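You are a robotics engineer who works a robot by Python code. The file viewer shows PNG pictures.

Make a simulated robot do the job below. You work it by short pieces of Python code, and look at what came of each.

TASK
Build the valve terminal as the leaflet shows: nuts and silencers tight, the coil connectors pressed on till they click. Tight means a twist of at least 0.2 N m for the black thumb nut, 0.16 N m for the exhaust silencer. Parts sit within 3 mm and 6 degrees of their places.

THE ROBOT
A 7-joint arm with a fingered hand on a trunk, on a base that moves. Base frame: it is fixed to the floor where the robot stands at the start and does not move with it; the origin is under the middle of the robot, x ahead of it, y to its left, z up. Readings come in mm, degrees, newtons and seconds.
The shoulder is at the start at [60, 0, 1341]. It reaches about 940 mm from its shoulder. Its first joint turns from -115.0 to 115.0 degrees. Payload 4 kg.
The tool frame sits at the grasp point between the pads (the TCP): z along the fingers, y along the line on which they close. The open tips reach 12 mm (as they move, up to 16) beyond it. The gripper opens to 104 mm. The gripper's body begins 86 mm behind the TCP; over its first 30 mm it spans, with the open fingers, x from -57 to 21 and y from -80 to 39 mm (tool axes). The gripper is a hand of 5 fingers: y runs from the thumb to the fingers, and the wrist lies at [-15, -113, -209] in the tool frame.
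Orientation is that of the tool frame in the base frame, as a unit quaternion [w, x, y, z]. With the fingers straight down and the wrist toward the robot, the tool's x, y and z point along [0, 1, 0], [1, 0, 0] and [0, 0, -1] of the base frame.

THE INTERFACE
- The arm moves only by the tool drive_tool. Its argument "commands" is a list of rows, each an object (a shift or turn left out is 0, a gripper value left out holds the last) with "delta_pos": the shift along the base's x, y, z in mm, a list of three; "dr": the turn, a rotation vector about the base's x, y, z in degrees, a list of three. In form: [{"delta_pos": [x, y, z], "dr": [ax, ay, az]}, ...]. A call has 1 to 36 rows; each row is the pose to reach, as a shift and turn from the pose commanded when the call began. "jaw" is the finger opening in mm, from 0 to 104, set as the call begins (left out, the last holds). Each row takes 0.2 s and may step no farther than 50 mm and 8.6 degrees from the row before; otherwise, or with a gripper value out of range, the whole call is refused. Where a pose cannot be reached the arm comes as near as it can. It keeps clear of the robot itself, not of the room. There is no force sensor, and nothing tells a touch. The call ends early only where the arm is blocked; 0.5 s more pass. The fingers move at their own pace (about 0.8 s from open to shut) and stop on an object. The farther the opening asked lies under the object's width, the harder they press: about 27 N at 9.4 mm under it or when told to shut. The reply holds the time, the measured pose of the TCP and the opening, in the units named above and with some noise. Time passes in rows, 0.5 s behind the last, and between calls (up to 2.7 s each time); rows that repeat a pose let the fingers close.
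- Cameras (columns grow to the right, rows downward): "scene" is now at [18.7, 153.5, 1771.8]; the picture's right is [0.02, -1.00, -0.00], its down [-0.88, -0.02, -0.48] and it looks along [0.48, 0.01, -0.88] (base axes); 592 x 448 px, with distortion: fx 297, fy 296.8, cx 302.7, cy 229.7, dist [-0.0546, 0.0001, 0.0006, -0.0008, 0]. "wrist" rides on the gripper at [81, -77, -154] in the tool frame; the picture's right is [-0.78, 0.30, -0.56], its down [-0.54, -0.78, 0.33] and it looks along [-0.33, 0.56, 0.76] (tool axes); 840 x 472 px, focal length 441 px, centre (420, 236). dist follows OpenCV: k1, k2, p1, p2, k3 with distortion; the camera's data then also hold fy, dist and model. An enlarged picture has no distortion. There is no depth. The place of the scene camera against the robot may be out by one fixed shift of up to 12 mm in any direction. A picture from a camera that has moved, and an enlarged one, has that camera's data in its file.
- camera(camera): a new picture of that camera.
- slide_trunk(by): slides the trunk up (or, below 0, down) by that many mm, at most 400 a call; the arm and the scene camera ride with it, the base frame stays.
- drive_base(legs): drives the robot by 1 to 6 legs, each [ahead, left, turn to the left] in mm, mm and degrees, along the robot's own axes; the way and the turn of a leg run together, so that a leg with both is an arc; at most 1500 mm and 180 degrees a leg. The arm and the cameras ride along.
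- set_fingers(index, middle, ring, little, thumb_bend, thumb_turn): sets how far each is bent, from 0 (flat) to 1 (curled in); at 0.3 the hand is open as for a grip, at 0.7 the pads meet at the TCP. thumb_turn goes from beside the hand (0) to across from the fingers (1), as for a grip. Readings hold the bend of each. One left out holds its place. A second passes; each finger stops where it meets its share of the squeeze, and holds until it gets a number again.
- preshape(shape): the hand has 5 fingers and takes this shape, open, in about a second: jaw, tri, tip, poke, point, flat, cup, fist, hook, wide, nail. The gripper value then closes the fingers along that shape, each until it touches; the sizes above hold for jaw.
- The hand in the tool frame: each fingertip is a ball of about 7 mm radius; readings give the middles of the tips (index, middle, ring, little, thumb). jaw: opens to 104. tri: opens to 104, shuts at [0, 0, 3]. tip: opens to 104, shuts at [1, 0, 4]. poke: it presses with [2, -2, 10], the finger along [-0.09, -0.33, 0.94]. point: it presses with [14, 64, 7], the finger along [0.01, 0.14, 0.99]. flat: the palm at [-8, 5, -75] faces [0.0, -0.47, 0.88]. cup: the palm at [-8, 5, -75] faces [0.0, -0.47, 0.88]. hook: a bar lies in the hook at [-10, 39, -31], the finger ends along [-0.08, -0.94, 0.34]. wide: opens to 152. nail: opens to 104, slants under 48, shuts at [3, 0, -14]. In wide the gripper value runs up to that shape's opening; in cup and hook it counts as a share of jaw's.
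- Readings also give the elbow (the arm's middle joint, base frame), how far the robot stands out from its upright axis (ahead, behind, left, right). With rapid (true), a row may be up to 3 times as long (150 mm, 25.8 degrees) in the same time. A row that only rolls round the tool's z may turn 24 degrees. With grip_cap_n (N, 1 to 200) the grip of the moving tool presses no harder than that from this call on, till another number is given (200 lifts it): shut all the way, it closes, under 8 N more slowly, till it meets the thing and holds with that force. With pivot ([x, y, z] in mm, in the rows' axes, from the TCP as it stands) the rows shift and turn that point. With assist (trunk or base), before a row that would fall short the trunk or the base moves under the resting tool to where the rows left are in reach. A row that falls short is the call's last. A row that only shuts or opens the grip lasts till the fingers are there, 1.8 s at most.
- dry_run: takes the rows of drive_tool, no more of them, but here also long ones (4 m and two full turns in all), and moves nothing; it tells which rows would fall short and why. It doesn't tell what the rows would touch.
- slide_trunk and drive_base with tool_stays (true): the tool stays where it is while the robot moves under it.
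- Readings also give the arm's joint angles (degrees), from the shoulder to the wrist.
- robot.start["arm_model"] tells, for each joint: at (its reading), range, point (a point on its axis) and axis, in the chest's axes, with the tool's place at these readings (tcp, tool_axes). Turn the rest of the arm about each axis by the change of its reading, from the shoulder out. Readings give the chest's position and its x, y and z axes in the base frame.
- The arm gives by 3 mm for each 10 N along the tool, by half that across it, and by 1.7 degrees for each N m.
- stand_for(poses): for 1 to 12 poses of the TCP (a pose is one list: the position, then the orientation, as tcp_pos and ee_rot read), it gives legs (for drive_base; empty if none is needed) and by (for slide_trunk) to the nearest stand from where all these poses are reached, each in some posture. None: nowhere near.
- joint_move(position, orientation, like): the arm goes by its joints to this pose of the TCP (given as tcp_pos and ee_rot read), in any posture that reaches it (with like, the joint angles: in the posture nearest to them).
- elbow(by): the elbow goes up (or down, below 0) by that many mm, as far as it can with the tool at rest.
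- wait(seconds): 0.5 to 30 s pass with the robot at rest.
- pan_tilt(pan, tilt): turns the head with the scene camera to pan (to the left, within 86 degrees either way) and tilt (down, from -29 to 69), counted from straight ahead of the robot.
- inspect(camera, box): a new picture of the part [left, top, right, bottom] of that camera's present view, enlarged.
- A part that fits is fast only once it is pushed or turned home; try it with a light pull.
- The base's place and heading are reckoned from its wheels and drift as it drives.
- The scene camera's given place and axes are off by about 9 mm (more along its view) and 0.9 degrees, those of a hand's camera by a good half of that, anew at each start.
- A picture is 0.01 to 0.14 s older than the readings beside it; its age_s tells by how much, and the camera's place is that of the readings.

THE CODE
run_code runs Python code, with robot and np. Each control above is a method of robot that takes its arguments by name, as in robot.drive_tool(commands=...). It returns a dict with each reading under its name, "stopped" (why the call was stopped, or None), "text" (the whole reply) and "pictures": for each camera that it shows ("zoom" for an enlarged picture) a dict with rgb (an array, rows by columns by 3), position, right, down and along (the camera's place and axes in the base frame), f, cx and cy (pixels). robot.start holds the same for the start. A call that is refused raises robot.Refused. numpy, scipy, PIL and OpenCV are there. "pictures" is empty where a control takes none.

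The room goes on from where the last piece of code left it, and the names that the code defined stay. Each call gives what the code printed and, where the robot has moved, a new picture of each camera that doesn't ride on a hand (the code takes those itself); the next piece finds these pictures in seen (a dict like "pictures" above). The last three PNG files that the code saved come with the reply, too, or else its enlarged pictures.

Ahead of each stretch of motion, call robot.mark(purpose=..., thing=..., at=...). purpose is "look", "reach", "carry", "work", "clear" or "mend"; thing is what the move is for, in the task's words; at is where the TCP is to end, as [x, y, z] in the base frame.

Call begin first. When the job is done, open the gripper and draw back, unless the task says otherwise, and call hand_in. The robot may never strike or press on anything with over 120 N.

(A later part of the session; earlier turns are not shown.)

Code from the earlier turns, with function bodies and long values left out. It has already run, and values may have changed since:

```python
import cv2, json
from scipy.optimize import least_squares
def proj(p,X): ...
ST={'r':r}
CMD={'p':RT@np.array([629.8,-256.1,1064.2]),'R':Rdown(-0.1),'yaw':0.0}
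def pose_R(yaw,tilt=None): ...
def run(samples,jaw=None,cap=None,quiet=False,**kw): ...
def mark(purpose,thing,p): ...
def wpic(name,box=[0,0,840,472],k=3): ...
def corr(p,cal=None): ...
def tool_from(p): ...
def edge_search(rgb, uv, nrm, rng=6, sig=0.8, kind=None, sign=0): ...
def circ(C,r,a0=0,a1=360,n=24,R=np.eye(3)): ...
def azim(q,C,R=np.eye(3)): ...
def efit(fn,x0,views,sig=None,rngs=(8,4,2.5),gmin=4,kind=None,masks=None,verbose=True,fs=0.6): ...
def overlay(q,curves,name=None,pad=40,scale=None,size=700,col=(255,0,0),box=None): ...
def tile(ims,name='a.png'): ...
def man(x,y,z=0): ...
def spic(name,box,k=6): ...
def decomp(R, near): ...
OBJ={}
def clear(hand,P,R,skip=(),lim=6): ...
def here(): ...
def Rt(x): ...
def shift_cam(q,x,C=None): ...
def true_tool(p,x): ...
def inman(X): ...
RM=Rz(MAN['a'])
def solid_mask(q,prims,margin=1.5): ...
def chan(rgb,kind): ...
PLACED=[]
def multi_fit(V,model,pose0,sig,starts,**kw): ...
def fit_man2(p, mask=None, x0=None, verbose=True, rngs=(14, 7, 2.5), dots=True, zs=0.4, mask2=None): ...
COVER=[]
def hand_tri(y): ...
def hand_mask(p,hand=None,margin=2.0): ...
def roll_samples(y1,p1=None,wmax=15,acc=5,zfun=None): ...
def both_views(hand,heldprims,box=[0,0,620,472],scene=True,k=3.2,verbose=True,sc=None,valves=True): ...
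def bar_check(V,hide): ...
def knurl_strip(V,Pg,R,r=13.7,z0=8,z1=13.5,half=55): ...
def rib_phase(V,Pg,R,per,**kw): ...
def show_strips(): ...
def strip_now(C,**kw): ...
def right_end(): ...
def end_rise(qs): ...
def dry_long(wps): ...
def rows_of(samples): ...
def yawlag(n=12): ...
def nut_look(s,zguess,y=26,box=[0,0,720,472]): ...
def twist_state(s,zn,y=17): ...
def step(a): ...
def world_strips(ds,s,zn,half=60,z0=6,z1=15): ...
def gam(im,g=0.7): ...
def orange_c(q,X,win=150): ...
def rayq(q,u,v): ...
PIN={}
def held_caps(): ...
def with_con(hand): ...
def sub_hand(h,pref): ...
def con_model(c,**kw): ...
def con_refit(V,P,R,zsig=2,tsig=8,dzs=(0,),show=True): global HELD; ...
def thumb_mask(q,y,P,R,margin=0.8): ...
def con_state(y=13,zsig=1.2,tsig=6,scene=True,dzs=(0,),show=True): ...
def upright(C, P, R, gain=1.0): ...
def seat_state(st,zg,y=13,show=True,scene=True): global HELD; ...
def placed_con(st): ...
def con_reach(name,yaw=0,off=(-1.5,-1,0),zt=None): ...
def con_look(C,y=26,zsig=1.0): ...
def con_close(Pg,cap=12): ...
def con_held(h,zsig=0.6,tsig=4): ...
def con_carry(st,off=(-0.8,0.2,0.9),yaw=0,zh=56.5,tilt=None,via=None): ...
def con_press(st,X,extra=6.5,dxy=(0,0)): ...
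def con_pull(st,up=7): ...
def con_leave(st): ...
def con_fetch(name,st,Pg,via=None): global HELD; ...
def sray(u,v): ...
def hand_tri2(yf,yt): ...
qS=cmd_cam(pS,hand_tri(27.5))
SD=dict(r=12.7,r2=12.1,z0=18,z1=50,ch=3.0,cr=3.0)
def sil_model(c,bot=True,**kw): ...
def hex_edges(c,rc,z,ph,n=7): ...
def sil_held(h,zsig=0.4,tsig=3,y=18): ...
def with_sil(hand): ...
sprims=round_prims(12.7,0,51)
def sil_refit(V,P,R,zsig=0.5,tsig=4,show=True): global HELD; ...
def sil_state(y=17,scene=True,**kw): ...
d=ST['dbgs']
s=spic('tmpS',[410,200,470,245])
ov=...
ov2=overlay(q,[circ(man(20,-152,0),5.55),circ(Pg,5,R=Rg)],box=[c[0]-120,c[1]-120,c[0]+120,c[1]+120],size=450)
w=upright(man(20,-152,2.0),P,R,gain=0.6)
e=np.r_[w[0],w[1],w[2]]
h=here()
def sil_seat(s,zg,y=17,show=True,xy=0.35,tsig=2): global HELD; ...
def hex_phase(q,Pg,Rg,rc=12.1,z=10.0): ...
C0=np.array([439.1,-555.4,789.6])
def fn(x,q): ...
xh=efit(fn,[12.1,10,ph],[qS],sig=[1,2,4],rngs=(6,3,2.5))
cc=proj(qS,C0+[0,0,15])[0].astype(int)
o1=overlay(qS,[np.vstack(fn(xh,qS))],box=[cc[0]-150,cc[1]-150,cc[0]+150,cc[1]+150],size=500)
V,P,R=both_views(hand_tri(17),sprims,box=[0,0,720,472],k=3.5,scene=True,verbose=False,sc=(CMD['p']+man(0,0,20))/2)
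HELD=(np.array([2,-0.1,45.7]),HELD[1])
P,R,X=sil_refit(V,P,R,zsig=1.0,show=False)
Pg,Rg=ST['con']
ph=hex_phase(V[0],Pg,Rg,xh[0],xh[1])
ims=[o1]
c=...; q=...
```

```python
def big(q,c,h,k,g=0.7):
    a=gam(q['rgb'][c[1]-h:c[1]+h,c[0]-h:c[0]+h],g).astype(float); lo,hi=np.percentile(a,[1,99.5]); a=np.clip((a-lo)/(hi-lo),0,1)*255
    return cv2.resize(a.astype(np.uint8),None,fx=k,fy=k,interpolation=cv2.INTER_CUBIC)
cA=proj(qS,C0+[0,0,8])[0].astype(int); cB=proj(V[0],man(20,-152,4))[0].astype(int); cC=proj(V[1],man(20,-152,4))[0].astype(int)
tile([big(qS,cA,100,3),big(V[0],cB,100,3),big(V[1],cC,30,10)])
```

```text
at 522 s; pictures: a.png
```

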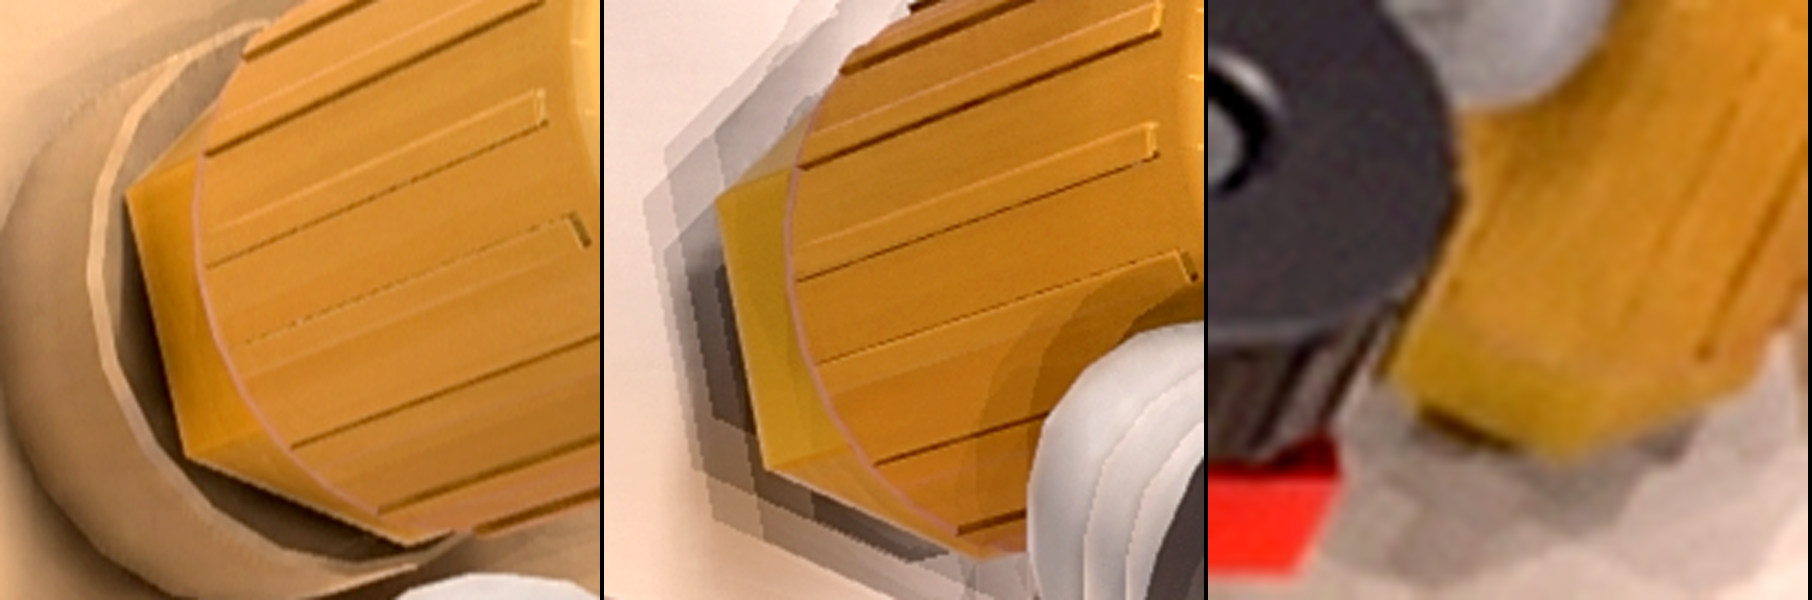

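```python
def px(c,h,k,pts): return (np.array(pts,float)+0.5)/k-0.5+c-h
uA=px(cA,100,3,[(126,190),(187,457),(405,545)]); uB=px(cB,100,3,[(112,203),(164,470),(378,560)]); uC=px(cC,30,10,[(177,378),(357,462),(540,385)])
def corners(C,rc,ph,ks): return np.array([C+rc*np.array([np.cos(np.radians(ph+60*k)),np.sin(np.radians(ph+60*k)),0]) for k in ks])
sA=least_squares(lambda x:np.r_[(proj(qS,corners(C0+[x[3],x[4],x[1]],x[0],x[2],(0,1,2)))-uA).ravel(),x[3:]/0.2],[12,10,180,0,0]); print('rc,zh,ph',sA.x,sA.fun.round(1))
for ks in((-1,0,1),(-2,-1,0)):
    sB=least_squares(lambda x:np.r_[(proj(V[0],corners(x[:3],x[4],x[3],(0,1,2)))-uB).ravel()/1.0,(proj(V[1],corners(x[:3],x[4],x[3],ks))-uC).ravel()/0.7],np.r_[man(20,-152,6),176,12]); print(ks,inman(sB.x[:3]),sB.x[3:],sB.fun.round(1))
```

```text
rc,zh,ph [ 11.89  11.81 180.15   0.01  -0.01] [ 0.1  0.3 -0.5 -0.4  0.4  0.   0.  -0.1]
(-1, 0, 1) [  19.43 -152.73    6.89] [176.06  11.62] [-0.6  1.5 -0.4 -0.7  0.  -0.7 -2.7 -2.8  0.9 -0.2  1.2  0.2]
(-2, -1, 0) [  14.4  -154.96   13.35] [184.1   10.82] [ -9.8   9.4  -0.3   1.9  -0.3 -10.6   9.4 -24.4  -9.5 -12.9  -6.5   8.9]
at 522 s; pictures: none, as the robot has not moved
```

```python
V_prev=V; P_prev=P.copy()
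e=here()+np.r_[0.6,0.7,0,0,0,0,0]
run([e+np.r_[0,0,0.3,0,0,0,0],e+np.r_[0,0,-0.6,0,0,0,0],e+np.r_[0,0,-1.6,0,0,0,0],e+np.r_[0,0,-2.5,0,0,0,0]])
def sil_views(y=17,scene=True):
    V,P,R=both_views(hand_tri(y),sprims,box=[0,0,720,472],k=3.5,scene=scene,verbose=False,sc=(CMD['p']+man(0,0,20))/2)
    V[0]['mask']=thumb_mask(V[0],y+1,P,R,1.5)
    if len(V)>1: V[1]['mask']=V[1]['mask']|solid_mask(V[1],COVER,2.0)
    ST['V']=V; return V,P,R
V,P,R=sil_views(); print('tool moved',P-P_prev)
cB=proj(V[0],man(20,-152,4))[0].astype(int); cC=proj(V[1],man(20,-152,4))[0].astype(int)
tile([big(V[0],cB,100,3),big(V[1],cC,30,10)])
```

```text
t 523.3 cmd [ 622.37 -511.29  864.18] 80.0 err [-2.57  0.79  0.02] [0.04 0.16 0.12] jaw 16.2 tips [8.8, 14.7, 3.8] [1.3, -16.0, 3.1] q [ 54  86  68  51 -33  75 -98]
tool-cmd [-2.28 -0.02 -0.02] refs 97/159
tool moved [-0.89  0.33 -2.12]
at 523 s; pictures: scene, a.png
```

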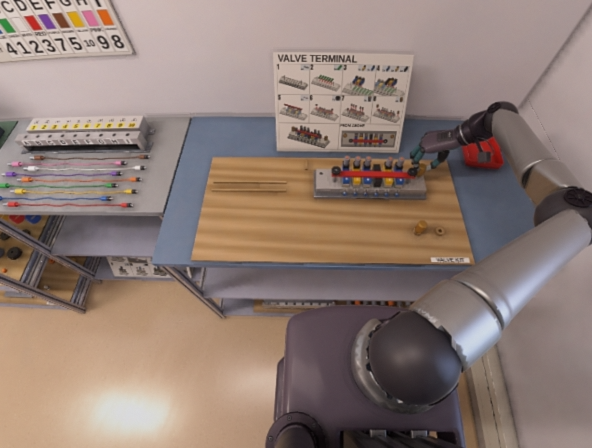

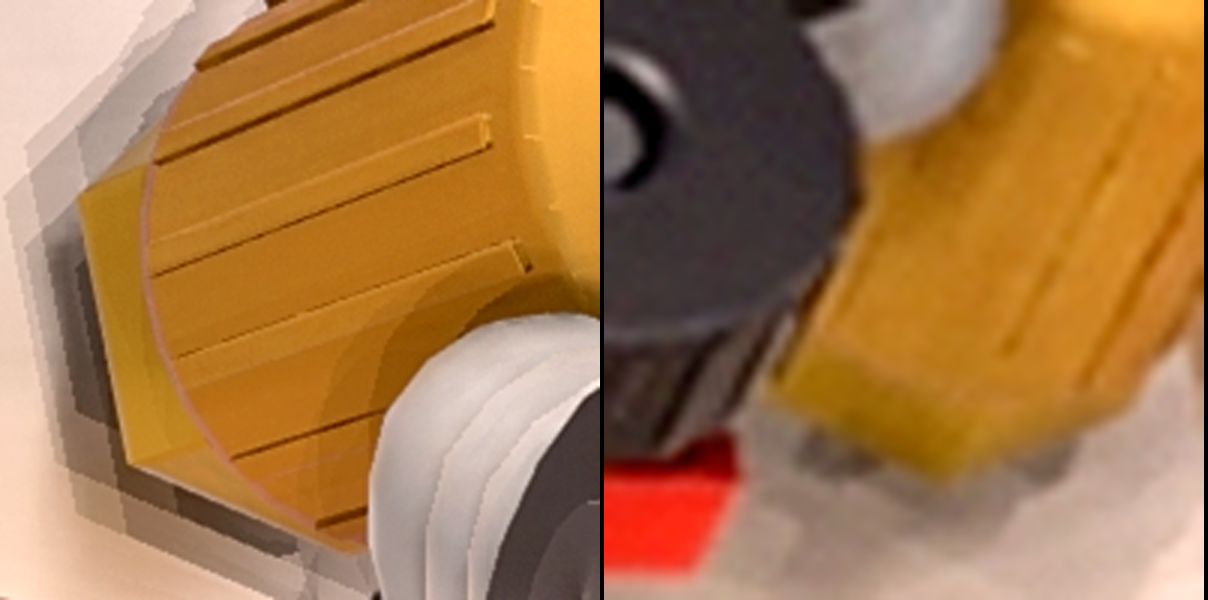

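```python
_chan0=chan
def chan(a,kind):
    if kind=='brass':
        a=a.astype(np.float32); return 400*(a[...,0]+a[...,1]-2*a[...,2])/(a.sum(-1)+30)
    return _chan0(a,kind)
uB=px(cB,100,3,[(80,195),(128,462),(344,553)]); uC=px(cC,30,10,[(158,398),(336,482),(521,408)])
sB=least_squares(lambda x:np.r_[(proj(V[0],corners(x[:3],x[4],x[3],(0,1,2)))-uB).ravel()/1.0,(proj(V[1],corners(x[:3],x[4],x[3],(-1,0,1)))-uC).ravel()/0.7],np.r_[man(20,-152,6),176,12]); print(inman(sB.x[:3]),sB.x[3:],sB.fun.round(1))
def hex_fit(V,s,z,ph,xy=2.0,rc=11.7,rsig=0.3,show=True,rngs=(8,4,2.5),verbose=True):
    C=man(20,152*s,z); ks=[]
    for q in V:
        a=azim(q,C); ks.append([k for k in range(6) if abs((ph+60*k+30-a+180)%360-180)<68])
    def fn(x,q):
        kk=ks[[i for i,v in enumerate(V) if v is q][0]]; out=[]
        for k in kk:
            A,B=corners(x[:3],x[4],x[3],(k,k+1)); out.append(A+(B-A)*np.linspace(0.1,0.9,9)[:,None])
        return out
    x=efit(fn,np.r_[C,ph,rc],V,sig=[xy,xy,3,10,rsig],rngs=rngs,kind='brass',verbose=verbose); X=inman(x[:3])-[20,152*s,0]; print('hex off',X[:2].round(2),'gap %.2f phase %.1f rc %.2f'%(X[2],x[3],x[4]))
    ST['hexim']=[]
    for q,h_ in zip(V,(110,32)):
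        c=proj(q,C)[0].astype(int); ST['hexim'].append(gam(overlay(q,[np.vstack(fn(x,q))],box=[c[0]-h_,c[1]-h_,c[0]+h_,c[1]+h_],size=400)))
    if show: tile(ST['hexim'])
    return X,x[3]
hex_fit(V_prev,-1,6.9,176); a_=ST['hexim']; X,ph=hex_fit(V,-1,5,176); tile(a_+ST['hexim'])
```

```text
[  18.82 -152.31    5.11] [175.17  11.6 ] [-0.2  1.2  0.5 -1.  -0.1 -0.3 -2.3 -1.8  1.3  1.   1.5  1.4]
fit [ 622.49 -509.78  829.27  175.93   12.04] sd [0.18 0.12 0.32 0.43 0.07] n,inl,med [(25, 24, 0.27), (14, 13, 0.28)]
hex off [0.98 0.38] gap 4.68 phase 175.9 rc 12.04
fit [ 620.45 -510.33  829.8   175.61   11.78] sd [0.15 0.09 0.24 0.46 0.07] n,inl,med [(26, 23, 0.18), (15, 14, 0.79)]
hex off [-1.07 -0.15] gap 5.21 phase 175.6 rc 11.78
at 523 s; pictures: a.png
```

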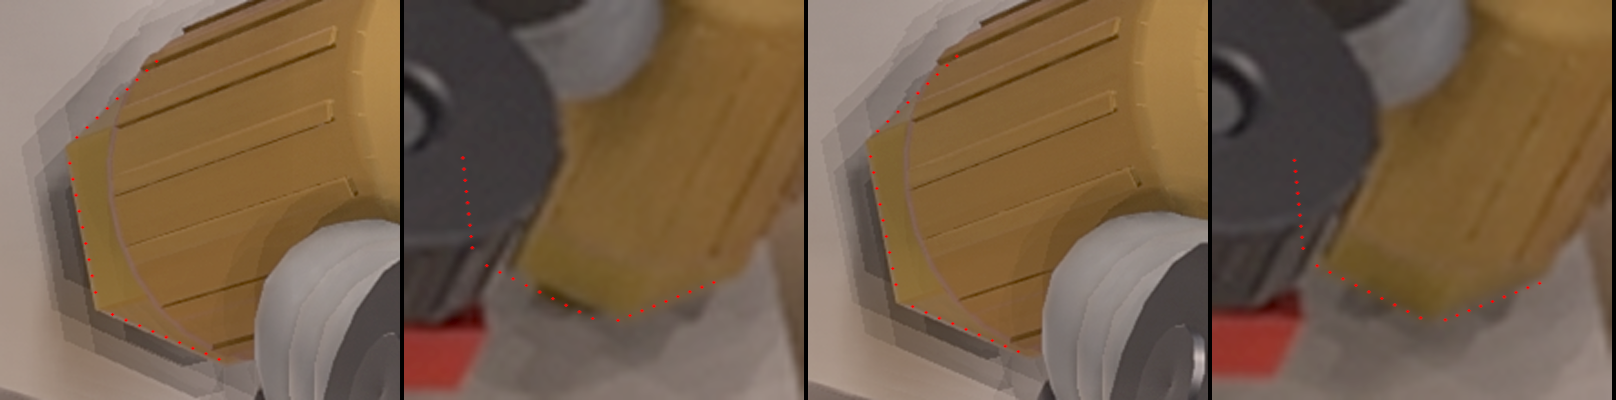

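```python
import linecache,re
srcs=[]
for k,v in linecache.cache.items():
    if str(k).startswith('code') and len(v)>2:
        t=''.join(v[2])
        for m in re.finditer(r'^def chan\(.*?(?=^\S)',t,re.S|re.M): srcs.append((k,m.group(0)))
for k,t in srcs: print(k,t)
tile(ST['hexim'])
```

```text
code13 def chan(rgb,kind):
    a=rgb.astype(np.float32); R,G,B=a[...,0],a[...,1],a[...,2]; s=R+G+B+15
    if kind=='dark': return -(R+G+B)/3
    if kind=='green': return (G-np.maximum(R,B))/s*255
    if kind=='hole': return -(G-R)/s*255
    if kind=='white': return np.minimum(np.minimum(R,G),B)
    if kind=='orange': return (R-B)/s*255
    if kind=='blue': return (B-R)/s*255

code58 def chan(rgb,kind):
    if kind=='yellow':
        a=rgb.astype(np.float32); return (np.minimum(a[...,0],a[...,1])-a[...,2])/(a.sum(-1)+15)*255
    if kind=='black': return 255-np.sqrt(rgb.astype(np.float32).max(-1))*16
    if kind=='red':
        a=rgb.astype(np.float32); return (a[...,0]-np.maximum(a[...,1],a[...,2]))/(a.sum(-1)+15)*255
    return _chan0(rgb,kind)

code205 def chan(a,kind):
    if kind=='brass':
        a=a.astype(np.float32); return 400*(a[...,0]+a[...,1]-2*a[...,2])/(a.sum(-1)+30)
    return _chan0(a,kind)
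at 523 s; pictures: a.png
```

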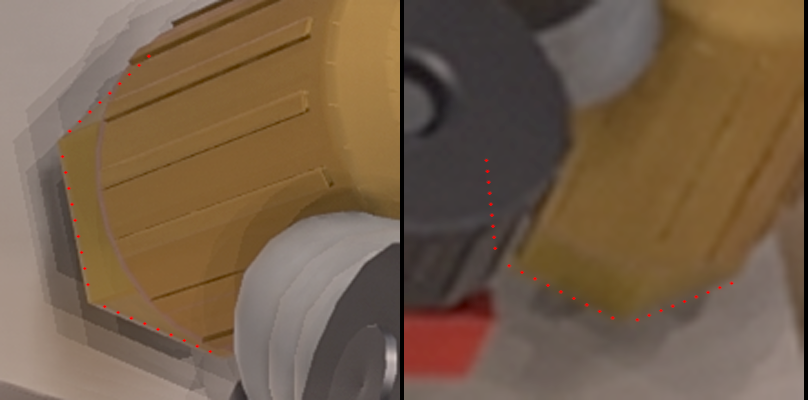

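```python
def chan(rgb,kind):
    a=rgb.astype(np.float32); R,G,B=a[...,0],a[...,1],a[...,2]; s=R+G+B+15
    if kind=='dark': return -(R+G+B)/3
    if kind=='green': return (G-np.maximum(R,B))/s*255
    if kind=='hole': return -(G-R)/s*255
    if kind=='white': return np.minimum(np.minimum(R,G),B)
    if kind=='orange': return (R-B)/s*255
    if kind=='blue': return (B-R)/s*255
    if kind=='yellow': return (np.minimum(R,G)-B)/s*255
    if kind=='black': return 255-np.sqrt(a.max(-1))*16
    if kind=='red': return (R-np.maximum(G,B))/s*255
    if kind=='brass': return 400*(R+G-2*B)/(s+15)
def first_stroke(s,y1,dz,gc=(-0.6,0.9,3.5),off=(0.3,-0.4)):
    h=here(); S=roll_samples(y1,wmax=8.3,acc=3); n=len(S); out=[]
    for i,x in enumerate(S):
        u=(x[3]-h[3])/(y1-h[3]); p=man(20,152*s,0)[:2]+off-(pose_R(x[3],x[4:])@gc)[:2]; k=min(1,(i+1)/3)
        out.append(np.r_[h[:2]*(1-k)+p*k,h[2]-dz*min(1,u*1.6),x[3:]])
    return out
S=first_stroke(-1,-15,1.6); print(len(S),S[2],S[-1]); print(min(min([c[2] for c in clear(hand_tri2(15,20),x[:3],pose_R(x[3],x[4:]),[],12)]+[12]) for x in S))
mark('work','exhaust silencer',S[-1][:3]); run(S)
V,P,R=sil_views(); X,ph=hex_fit(V[:1],-1,4.0,176-95,xy=0.15,show=False); a_=ST['hexim']; 
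if len(V)>1: hex_fit(V,-1,4.0,176-95,show=False)
tile([ST['im_w']]+a_+ST['hexim'][1:])
```

```text
14 [ 620.69 -511.15  863.74   63.7    -1.9    -2.39    0.  ] [ 621.02 -509.59  862.58  -15.     -1.9    -2.39    0.  ]
6.4
t 526.7 cmd [ 621.02 -509.59  862.58] -15.0 err [-0.82  1.31  0.32] [ 0.12 -0.1   0.12] jaw 16.4 tips [8.9, 13.5, 3.0] [-1.3, -16.8, 3.3] q [24 51  4 94 -7 -4 -2]
tool-cmd [-0.29  1.19  1.15] refs 94/145
fit [ 621.57 -510.13  828.72   86.25   11.86] sd [0.13 0.14 0.39 0.77 0.2 ] n,inl,med [(12, 11, 0.18)]
hex off [0.06 0.04] gap 4.14 phase 86.2 rc 11.86
fit [ 621.95 -510.45  827.89   87.02   11.72] sd [0.27 0.2  0.64 0.74 0.29] n,inl,med [(12, 10, 0.24), (9, 9, 0.05)]
hex off [ 0.44 -0.28] gap 3.31 phase 87.0 rc 11.72
at 527 s; pictures: scene, a.png
```

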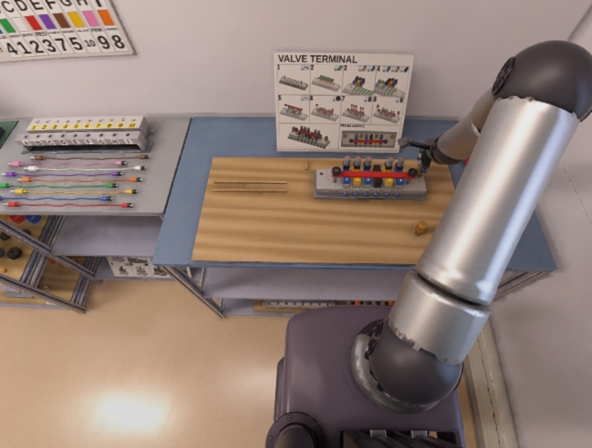

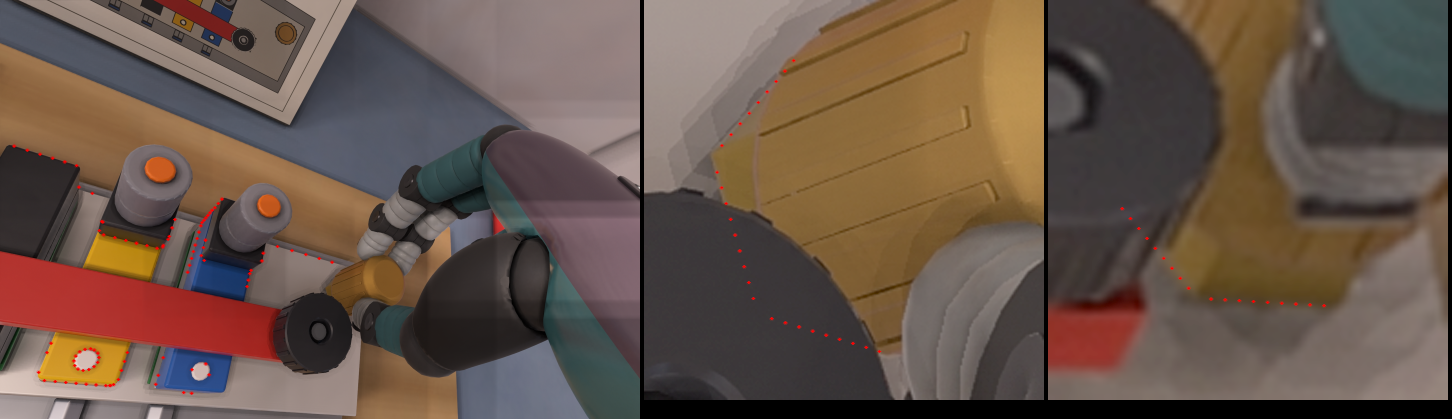

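```python
def back_rows(y1,p1,wmax=22):
    h=here(); L=abs(y1-h[3]); sg=np.sign(y1-h[3]); n=int(np.ceil((L-48)/wmax)); st=[3,7,14]+[(L-48)/n]*n+[14,7,3]; ys=h[3]+sg*np.cumsum(st)
    out=[]
    for i,y in enumerate(ys):
        k=min(1,(i+1)/2); out.append(np.r_[h[:3]+(p1-h[:3])*k,y,h[4:]*(1-k)])
    return out
def fwd_rows(y1,dz,push=0,wmax=15):
    h=here(); S=roll_samples(y1,h[:3]+[0,0,-dz],wmax=wmax)
    for i,x in enumerate(S): x[2]-=push*min(1,(i+1)/2)
    return S
def sil_cycle(s,g,y0,y1,push=0.,cap=15,cxy=(0.4,-0.5),pitch=1.4):
    p=man(20,152*s,g+36)+np.r_[cxy,0]
    run([here()]+back_rows(y0,p),jaw=36,cap=200,quiet=True)
    return run([here()]*2+fwd_rows(y1,pitch*abs(y1-y0)/360,push),jaw=0,cap=cap)
def sil_gap(s,g,ph,scene=False,y=17):
    V,P,R=both_views(hand_tri(y),lambda P,R:[('cyl',man(20,152*s,g+20),0,(13.5,20))],box=[0,0,720,472],k=3.5,scene=scene,verbose=False,sc=(CMD['p']+man(0,0,20))/2)
    V[0]['mask']=thumb_mask(V[0],y+1,P,R,1.5)|solid_mask(V[0],OBJ['nR']+OBJ['nL'],1.5); ST['V']=V
    Pg,Rg=multi_fit(V[:1],sil_model,(man(20,152*s,g-11.8),RM),[0.12,0.12,5,0.25,0.25,.01],[[0,0,dz,0,0,0] for dz in(-1.5,0,1.5)],rngs=(14,8,5,3.5))
    yaw,tl=decomp(R,CMD['yaw']); ST['lag']=yaw-CMD['yaw']; ST['PR']=(P,R); gb=inman(Pg)[2]+11.8
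    print('gap by body %.2f'%gb,'grip centre',(R.T@(Pg+[0,0,43]-P)).round(1),'lag %.2f'%ST['lag'],'tips',ST['r']['fingertips'][0],ST['r']['fingertips'][1],ST['r']['fingertips'][4])
    q=V[0]; c=proj(q,Pg+[0,0,28])[0].astype(int); ST['crop']=gam(q['rgb'][c[1]-180:c[1]+180,c[0]-220:c[0]+220]); return gb
g0=sil_gap(-1,4.1,86); c0=ST['crop']
for y in(84,-15): print(y,[clear(hd,man(20,-152,35.5),pose_R(y),['man'],9) for hd in(hand_tri2(25.5,29),hand_tri2(15,21))])
sil_cycle(-1,4.1,84,-15,push=1.5); g1=sil_gap(-1,3.8,0); tile([c0,ST['crop']])
```

```text
tool-cmd [-0.33  1.2   1.27] refs 103/146
mfit [-0.02 -0.03 -0.06  0.07  0.04  0.  ] sd [0.1  0.1  0.21 0.22 0.17 0.01] inl ['37/37'] med 0.051
gap by body 4.13 grip centre [-1.4  1.1  4. ] lag 0.20 tips [8.9, 13.5, 3.0] [-8.0, 16.2, 3.1] [-1.3, -16.8, 3.3]
84 [[('nR', 'idxM', 7.0)], [('nR', 'idxM', 7.2)]]
-15 [[('nR', 'thP', 6.5)], [('nR', 'thP', 7.9)]]
t 533.6 cmd [ 621.91 -510.67  862.8 ] -15.0 err [-0.95  0.17  0.  ] [ 0.19 -0.17 -0.04] jaw 15.6 tips [9.7, 13.9, 4.1] [-0.2, -18.1, 2.7] q [ 28  52   8  92 -13  -1   2]
tool-cmd [-0.77  0.4  -0.08] refs 70/122
mfit [ 0.04  0.09  0.07  0.05 -0.11 -0.  ] sd [0.1  0.1  0.24 0.22 0.16 0.01] inl ['37/37'] med 0.059
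gap by body 3.47 grip centre [0.4 0.3 3.5] lag -0.01 tips [9.7, 13.9, 4.1] [-9.6, 13.6, 3.9] [-0.2, -18.1, 2.7]
at 534 s; pictures: scene, a.png
```

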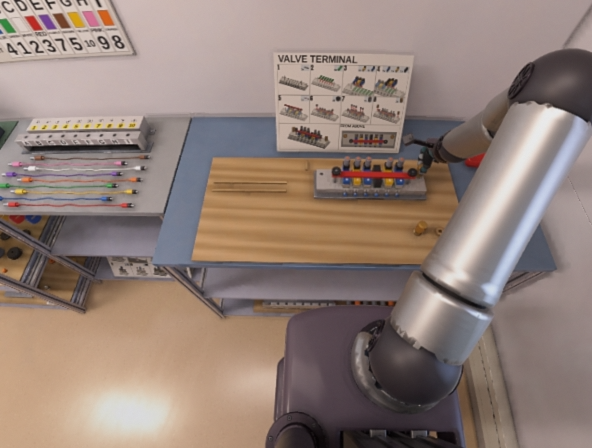

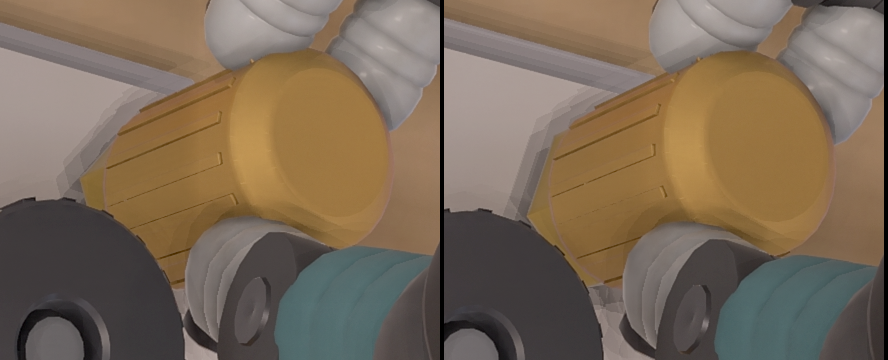

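```python
G=[g0,g1]; g=3.6; ims=[]
for i in range(4):
    sil_cycle(-1,g,85,-15,push=0.8 if i<2 else 0.3); gm=sil_gap(-1,g-0.4,0); G.append(gm); ims.append(ST['crop'])
    assert abs(gm-(g-0.4))<0.8
    g=0.5*(gm+g-0.4)
print(np.round(G,2),g); tile(ims)
```

```text
t 540.6 cmd [ 621.91 -510.67  862.99] -15.0 err [-2.24  1.89 -1.49] [-0.04  0.11 -0.36] jaw 17.0 tips [8.9, 14.3, 4.3] [0.1, -16.4, 3.1] q [ 27  52   7  92 -17  -1   8]
tool-cmd [-0.99  1.01 -0.74] refs 78/123
mfit [ 0.04  0.1   0.17 -0.07 -0.13  0.  ] sd [0.1  0.1  0.25 0.22 0.17 0.01] inl ['42/42'] med 0.124
gap by body 3.60 grip centre [-0.1  0.7  2.9] lag -0.24 tips [8.9, 14.3, 4.3] [-9.7, 15.3, 2.9] [0.1, -16.4, 3.1]
t 548.0 cmd [ 621.91 -510.67  862.79] -15.0 err [-2.97  1.28 -0.99] [ 0.04  0.51 -0.04] jaw 19.0 tips [8.6, 15.0, 2.4] [-1.1, -15.7, 2.8] q [ 28  52   8  92 -21   0  11]
tool-cmd [-1.49  1.21 -0.54] refs 78/120
mfit [ 0.05  0.09  0.12 -0.1  -0.08  0.  ] sd [0.1  0.1  0.25 0.22 0.17 0.01] inl ['40/41'] med 0.140
gap by body 3.35 grip centre [-0.2  1.3  3.1] lag 0.02 tips [8.6, 15.0, 2.4] [-9.6, 14.7, 3.6] [-1.1, -15.7, 2.8]
t 554.8 cmd [ 621.91 -510.67  863.07] -15.0 err [-1.89  0.16 -2.67] [ 0.13  0.3  -0.04] jaw 19.4 tips [9.2, 16.0, 3.3] [-0.1, -16.2, 2.8] q [ 28  52   7  92 -26   0  16]
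tool-cmd [ 1.28  0.95 -1.45] refs 49/73
mfit [-0.13 -0.07 -0.18  0.17 -0.25  0.  ] sd [0.1  0.11 0.32 0.23 0.19 0.01] inl ['14/14'] med 0.081
gap by body -1.55 grip centre [-1.1 -1.7  7.4] lag 0.04 tips [9.2, 16.0, 3.3] [-9.7, 14.8, 4.8] [-0.1, -16.2, 2.8]
Traceback (most recent call last):
  File "code209", line 4, in <module>
    assert abs(gm-(g-0.4))<0.8
           ^^^^^^^^^^^^^^^^^^^
AssertionError
at 555 s; pictures: scene, 2724_zoom.png, 2725_zoom.png, 2726_zoom.png
```

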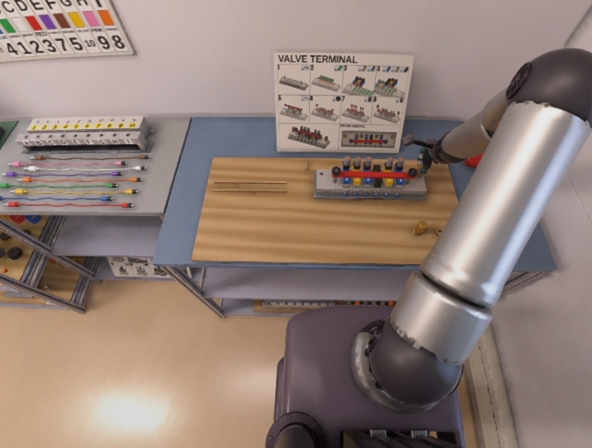

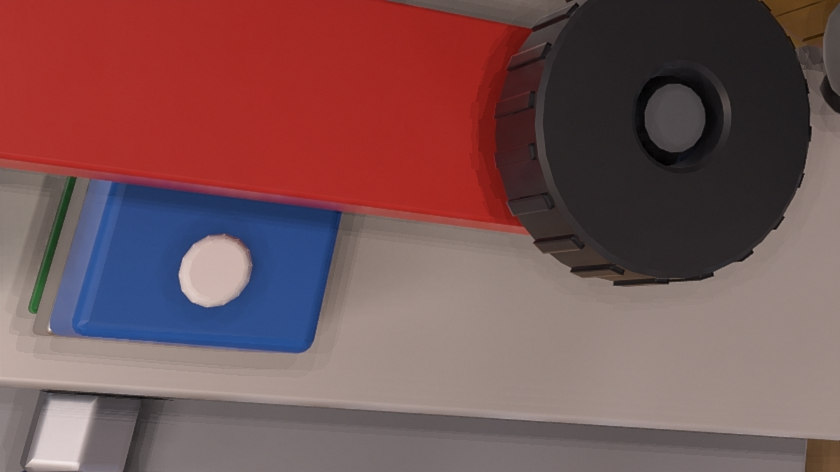

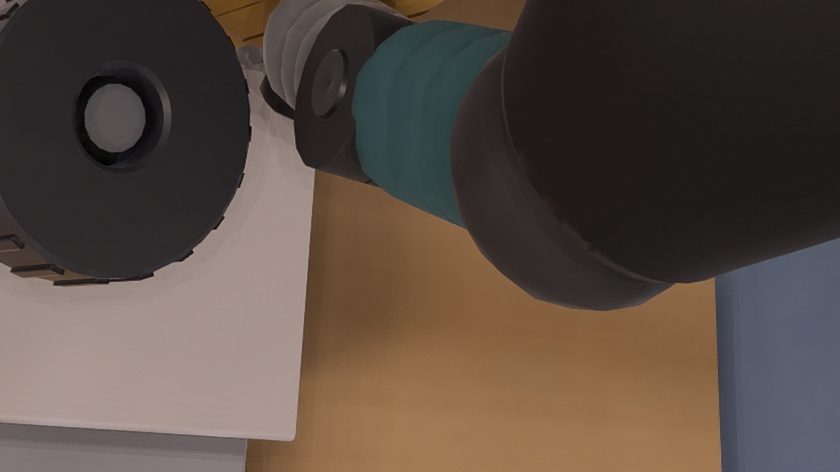

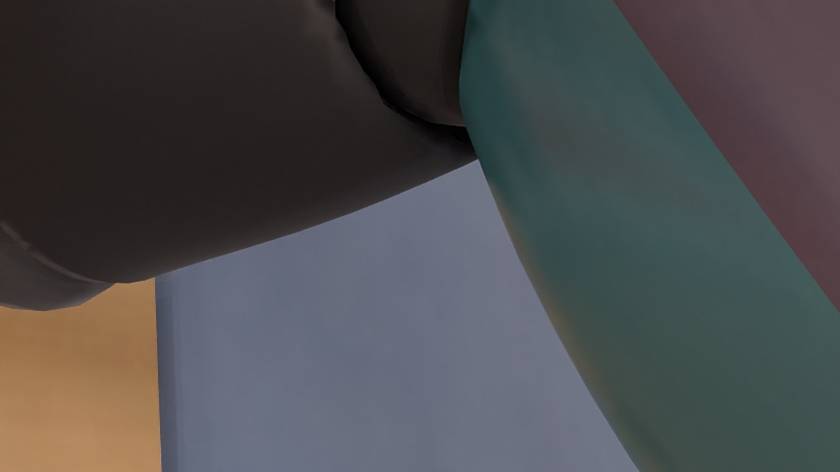

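```python
tile([ST['im_w']]+ims[-3:]); print(ST['man_ok'])
```

```text
(np.int64(49), 73, 0)
at 555 s; pictures: a.png
```

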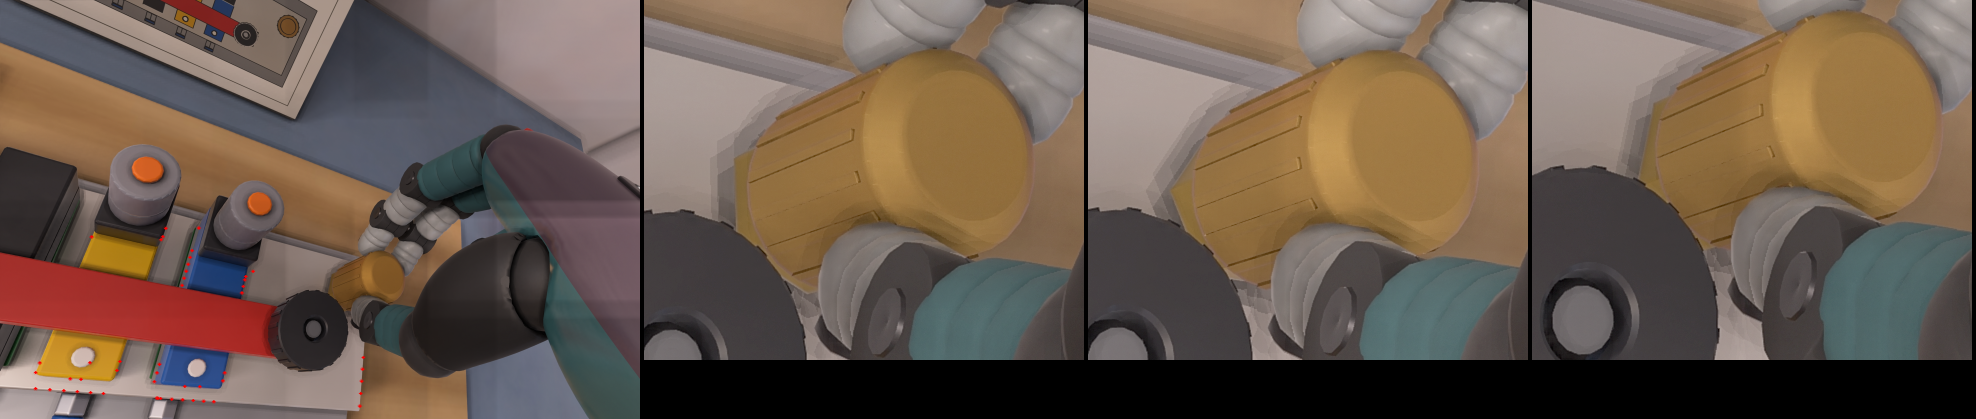

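```python
def led_init(p,x0):
    q0=corr(p); q=shift_cam(q0,x0); obs=[]; H,W=q['rgb'].shape[:2]
    for st in PIN:
        X=man(*PIN[st],46.0+25.2); c=proj(q,X)[0]
        if (X-q['position'])@q['along']>30 and 90<c[0]<W-90 and 90<c[1]<H-90 and not ST['hm'][int(c[1]),int(c[0])]:
            o=orange_c(q,X,win=88); dist=np.linalg.norm(X-q['position']); ex=np.pi*(3.85*q['f']/((X-q['position'])@q['along']))**2
            if o and 0.55*ex<o[2]<1.3*ex: obs.append((X,o[:2]))
    if not obs: return x0,0
    f=lambda x:np.r_[np.concatenate([proj(shift_cam(q0,np.r_[x,0,0,0]),X)[0]-u for X,u in obs])/3,(x-x0[:3]-[0,0,-1])/[2,2,0.5]]
    return np.r_[least_squares(f,x0[:3]).x,0,0,0],len(obs)
def anchored(hand,hp,box=[0,0,720,472],k=3.5):
    p=wpic('tmp',box,k=k); P0,R0=tool_from(p); x0=np.r_[CMD['p']-P0,0,0,0]; ST['hm']=hm=hand_mask(p,hand,1.0)
    x1,n=led_init(p,x0); q0=shift_cam(corr(p),x1); m2=hm|solid_mask(q0,hp+COVER,2.0); m1=m2|solid_mask(q0,PLACED,2.0)
    xm=fit_man2(p,m1,x1,verbose=False,mask2=m2,rngs=(7,4,2.5) if n else (26,14,7,2.5),zs=0.7,dots=False)
    P,R=true_tool(p,xm); q=shift_cam(corr(p),xm); q['mask']=hm
    ST['im_w']=overlay(q,[ST['manfit'][0]],box=[0,0,q['rgb'].shape[1],q['rgb'].shape[0]],size=640)
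    print('tool-cmd',(P-CMD['p']).round(2),'leds',n,'edge shift',(xm-x1)[:3].round(2),'refs %d/%d'%ST['man_ok'][:2]); return [q],P,R
def sil_gap(s,g,y=17):
    V,P,R=anchored(hand_tri(y),[('cyl',man(20,152*s,g+20),0,(13.5,20))]); ST['V']=V
    Vn=[dict(V[0])]
    V[0]['mask']=thumb_mask(V[0],y+1,P,R,1.5)|solid_mask(V[0],OBJ['nR']+OBJ['nL'],1.5)
    import io,contextlib
    with contextlib.redirect_stdout(io.StringIO()):
        Pg,Rg=multi_fit(V[:1],sil_model,(man(20,152*s,g-11.8),RM),[0.12,0.12,5,0.25,0.25,.01],[[0,0,dz,0,0,0] for dz in(-1.5,0,1.5)],rngs=(14,8,5,3.5)); ni=ST['ninl']
    yaw,tl=decomp(R,CMD['yaw']); ST['lag']=yaw-CMD['yaw']; ST['PR']=(P,R); gb=inman(Pg)[2]+11.8
    print('gap by body %.2f (%.0f)'%(gb,ni),'grip centre',(R.T@(Pg+[0,0,43]-P)).round(1),'lag %.2f'%ST['lag'],'tips',ST['r']['fingertips'][0],ST['r']['fingertips'][1],ST['r']['fingertips'][4])
    q=V[0]; c=proj(q,Pg+[0,0,28])[0].astype(int); ST['crop']=gam(q['rgb'][c[1]-180:c[1]+180,c[0]-220:c[0]+220]); return gb
gm=sil_gap(-1,2.7); tile([ST['im_w'],ST['crop']])
```

```text
tool-cmd [-2.25  0.88 -2.1 ] leds 2 edge shift [ 0.13 -0.11 -0.85] refs 88/141
gap by body 2.82 (13) grip centre [0.3 1.9 2.4] lag 0.03 tips [9.2, 16.0, 3.3] [-9.7, 14.8, 4.8] [-0.1, -16.2, 2.8]
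at 555 s; pictures: a.png
```

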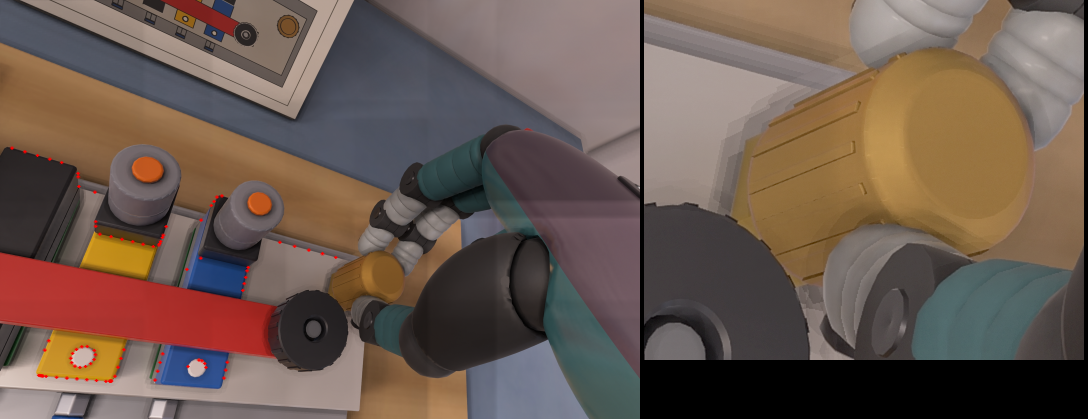

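```python
G[-1]=gm; g=2.85; ims=[]
for i in range(5):
    sil_cycle(-1,g+0.3,85,-15,push=0.3,cxy=(1.0,-0.7),pitch=1.2); gm=sil_gap(-1,g-0.32); G.append(gm); ims.append(ST['crop']); tile(ims[-4:])
    assert abs(gm-(g-0.32))<0.8
    g=0.35*gm+0.65*(g-0.32)
print(np.round(G,2),g)
```

```text
t 561.7 cmd [ 622.51 -510.87  863.1 ] -15.0 err [-2.26 -0.6  -2.1 ] [0.17 0.19 0.12] jaw 18.5 tips [8.7, 16.0, 3.3] [0.2, -16.4, 3.4] q [ 28  52   8  92 -27   0  16]
tool-cmd [-2.45 -0.19 -1.81] leds 2 edge shift [-0.04 -0.14 -0.62] refs 87/137
gap by body 2.41 (19) grip centre [1.5 1.2 3.1] lag 0.17 tips [8.7, 16.0, 3.3] [-8.9, 14.1, 2.8] [0.2, -16.4, 3.4]
t 568.7 cmd [ 622.51 -510.87  862.74] -15.0 err [-2.36 -0.77 -2.04] [-0.04  0.11 -0.2 ] jaw 16.6 tips [10.2, 14.5, 4.0] [-0.6, -17.7, 3.2] q [ 27  52   7  92 -28  -1  18]
tool-cmd [-1.38 -0.29 -1.63] leds 2 edge shift [-0.06 -0.16 -0.52] refs 83/139
gap by body 2.26 (15) grip centre [1.2 0.2 3.1] lag -0.17 tips [10.2, 14.5, 4.0] [-8.8, 14.3, 3.9] [-0.6, -17.7, 3.2]
t 575.8 cmd [ 622.51 -510.87  862.45] -15.0 err [-2.17  0.51 -0.85] [ 0.17  0.19 -0.2 ] jaw 17.5 tips [8.8, 13.6, 3.8] [-0.5, -17.7, 3.0] q [ 27  53   7  92 -28  -1  18]
tool-cmd [-1.2   0.55 -1.46] leds 2 edge shift [-0.05 -0.09 -0.37] refs 77/128
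gap by body 1.86 (14) grip centre [0.2 0.1 3.3] lag -0.04 tips [8.8, 13.6, 3.8] [-9.9, 14.0, 3.5] [-0.5, -17.7, 3.0]
t 582.6 cmd [ 622.51 -510.87  862.12] -15.0 err [-2.75  0.52 -0.52] [0.13 0.3  0.21] jaw 17.7 tips [8.9, 15.4, 4.4] [-1.0, -16.9, 3.1] q [ 27  53   7  92 -28  -1  18]
tool-cmd [-1.76  0.66 -1.42] leds 2 edge shift [-0.11 -0.08 -0.31] refs 86/138
gap by body 1.19 (15) grip centre [0.2 0.8 3.7] lag 0.25 tips [8.9, 15.4, 4.4] [-8.5, 13.7, 3.6] [-1.0, -16.9, 3.1]
t 589.2 cmd [ 622.51 -510.87  861.68] -15.0 err [-0.91  0.45 -0.68] [0.17 0.19 0.12] jaw 17.4 tips [9.4, 13.6, 4.0] [0.2, -17.7, 3.2] q [ 28  53   7  92 -30  -1  20]
tool-cmd [-1.16  0.09 -1.37] leds 2 edge shift [-0.13 -0.08 -0.29] refs 84/139
gap by body 1.35 (18) grip centre [0.8 0.  3.2] lag 0.14 tips [9.4, 13.6, 4.0] [-8.2, 12.9, 3.1] [0.2, -17.7, 3.2]
[4.13 3.47 3.6  3.35 2.82 2.41 2.26 1.86 1.19 1.35] 1.1926732265604043
at 589 s; pictures: scene, a.png
```

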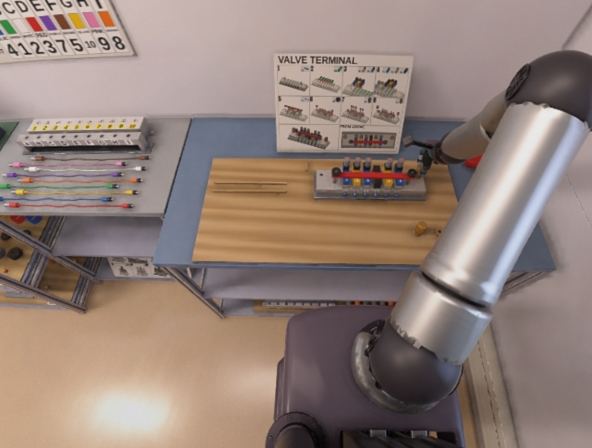

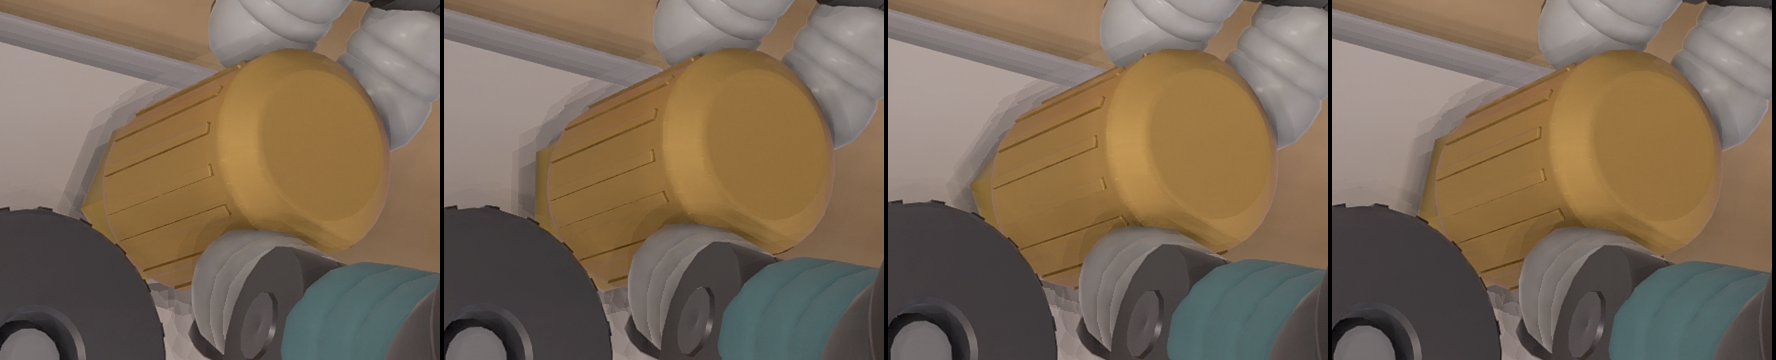

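```python
def hex_ph(s,g):
    q=ST['V'][0]; C=man(20,152*s,g); best=[]
    for ph in np.arange(0,60,1.0):
        sc=0
        for k in hex_edges(q['position']-C,11.8,0,ph,9):
            uv=proj(q,k+C); ok=~q['mask'][uv[:,1].astype(int),uv[:,0].astype(int)]
            if ok.sum()<3: continue
            tg=uv[-1]-uv[0]; tg/=np.linalg.norm(tg); off,gg=edge_search(q['rgb'],uv[ok],np.tile([tg[1],-tg[0]],(ok.sum(),1)),5,kind='brass'); sc+=np.sum(np.minimum(gg,20)*np.exp(-0.5*(off-np.median(off))**2/0.6**2)*(np.abs(off)<4.3))
        best.append((sc,ph))
    return max(best)[1]
PH=[hex_ph(-1,1.2)]; ims=[ST['crop']]
for i in range(5):
    r=sil_cycle(-1,g+0.3,85,-15,push=0.3,cxy=(1.0,-0.7),pitch=1.2); gm=sil_gap(-1,g-0.32); G.append(gm); ims.append(ST['crop']); tile(ims[-4:]); PH.append(hex_ph(-1,gm))
    print('hex phase',PH[-1],'turned (mod 60)',(PH[-2]-PH[-1])%60)
    assert abs(gm-(g-0.32))<0.9
    g=0.35*gm+0.65*(g-0.32)
    if r['fingertips'][4][0]<-2.2 or ST['lag']>0.4: print('stalled'); break
print(np.round(G,2),g)
```

```text
t 596.0 cmd [ 622.51 -510.87  861.44] -15.0 err [-2.44  0.44 -1.34] [-0.13  0.32  0.12] jaw 16.1 tips [9.7, 14.7, 4.9] [-1.5, -16.0, 2.8] q [ 27  53   7  92 -32  -1  22]
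tool-cmd [-2.23  0.04 -1.59] leds 2 edge shift [-0.1  -0.16 -0.46] refs 83/136
gap by body 0.97 (17) grip centre [1.1 1.1 3.1] lag 0.01 tips [9.7, 14.7, 4.9] [-9.5, 14.3, 3.7] [-1.5, -16.0, 2.8]
hex phase 28.0 turned (mod 60) 26.0
t 602.9 cmd [ 622.51 -510.87  861.16] -15.0 err [-2.58 -6.14 -3.16] [ 0.04 -0.11 -0.2 ] jaw 11.4 tips [7.5, 15.2, 4.0] [-7.2, -11.2, 1.0] q [ 28  53   7  92 -35  -1  25]
tool-cmd [-2.45 -5.23 -0.48] leds 1 edge shift [-0.33 -0.19  0.53] refs 51/88
gap by body 1.46 (18) grip centre [ 6.3 -0.1  3.4] lag -0.09 tips [7.5, 15.2, 4.0] [-9.8, 6.6, 1.5] [-7.2, -11.2, 1.0]
hex phase 32.0 turned (mod 60) 56.0
stalled
[4.13 3.47 3.6  3.35 2.82 2.41 2.26 1.86 1.19 1.35 0.97 1.46] 0.8909237747974684
at 603 s; pictures: scene, a.png
```

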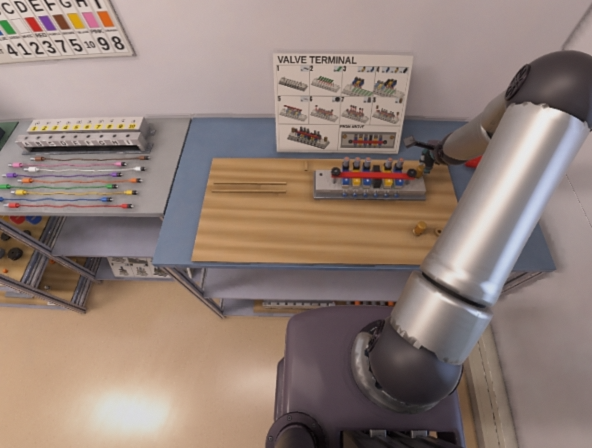

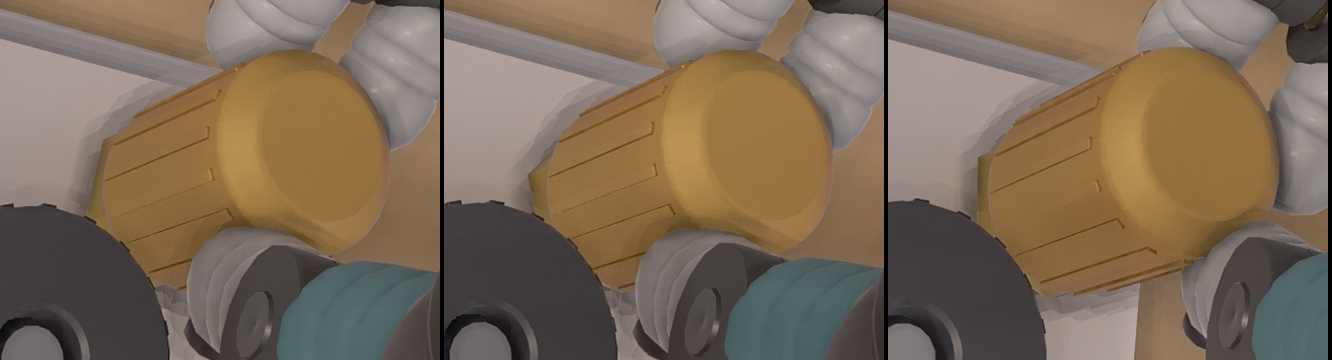

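```python
p=man(20,-152,0.9+35.8)+[1.2,-0.5,0]
run([here()]+back_rows(45,p,wmax=12),jaw=36,cap=200)
gm=sil_gap(-1,0.7,y=26); lag0=ST['lag']; V0=ST['V']; ph=hex_ph(-1,gm); print(ph)
V,P,R=sil_views(y=26); hex_fit(V[:1],-1,0.5,ph,xy=0.12,show=False); a_=ST['hexim']
cB=proj(V[0],man(20,-152,4))[0].astype(int); ims=[big(V[0],cB,120,2.5)]
if len(V)>1: cC=proj(V[1],man(20,-152,4))[0].astype(int); ims.append(big(V[1],cC,30,10))
tile(ims+a_)
```

```text
t 605.9 cmd [ 622.71 -510.67  861.28] 45.0 err [-2.47  0.14 -0.68] [-0.25  0.05  0.03] jaw 36.9 tips [7.5, 24.8, 3.9] [-0.5, -26.0, 3.5] q [ 63  84  68  70 -44  47 -58]
tool-cmd [-1.18 -0.89 -1.43] leds 2 edge shift [ 0.26 -0.22 -0.29] refs 101/144
gap by body 1.20 (36) grip centre [1.1 0.9 2.9] lag 0.05 tips [7.5, 24.8, 3.9] [-9.6, 24.8, 4.8] [-0.5, -26.0, 3.5]
8.0
tool-cmd [-1.16 -0.87 -1.43] refs 93/133
fit [ 621.51 -510.07  824.82    7.58   11.6 ] sd [0.12 0.06 0.55 0.41 0.28] n,inl,med [(18, 18, 0.12)]
hex off [0.  0.1] gap 0.23 phase 7.6 rc 11.60
at 606 s; pictures: scene, a.png
```

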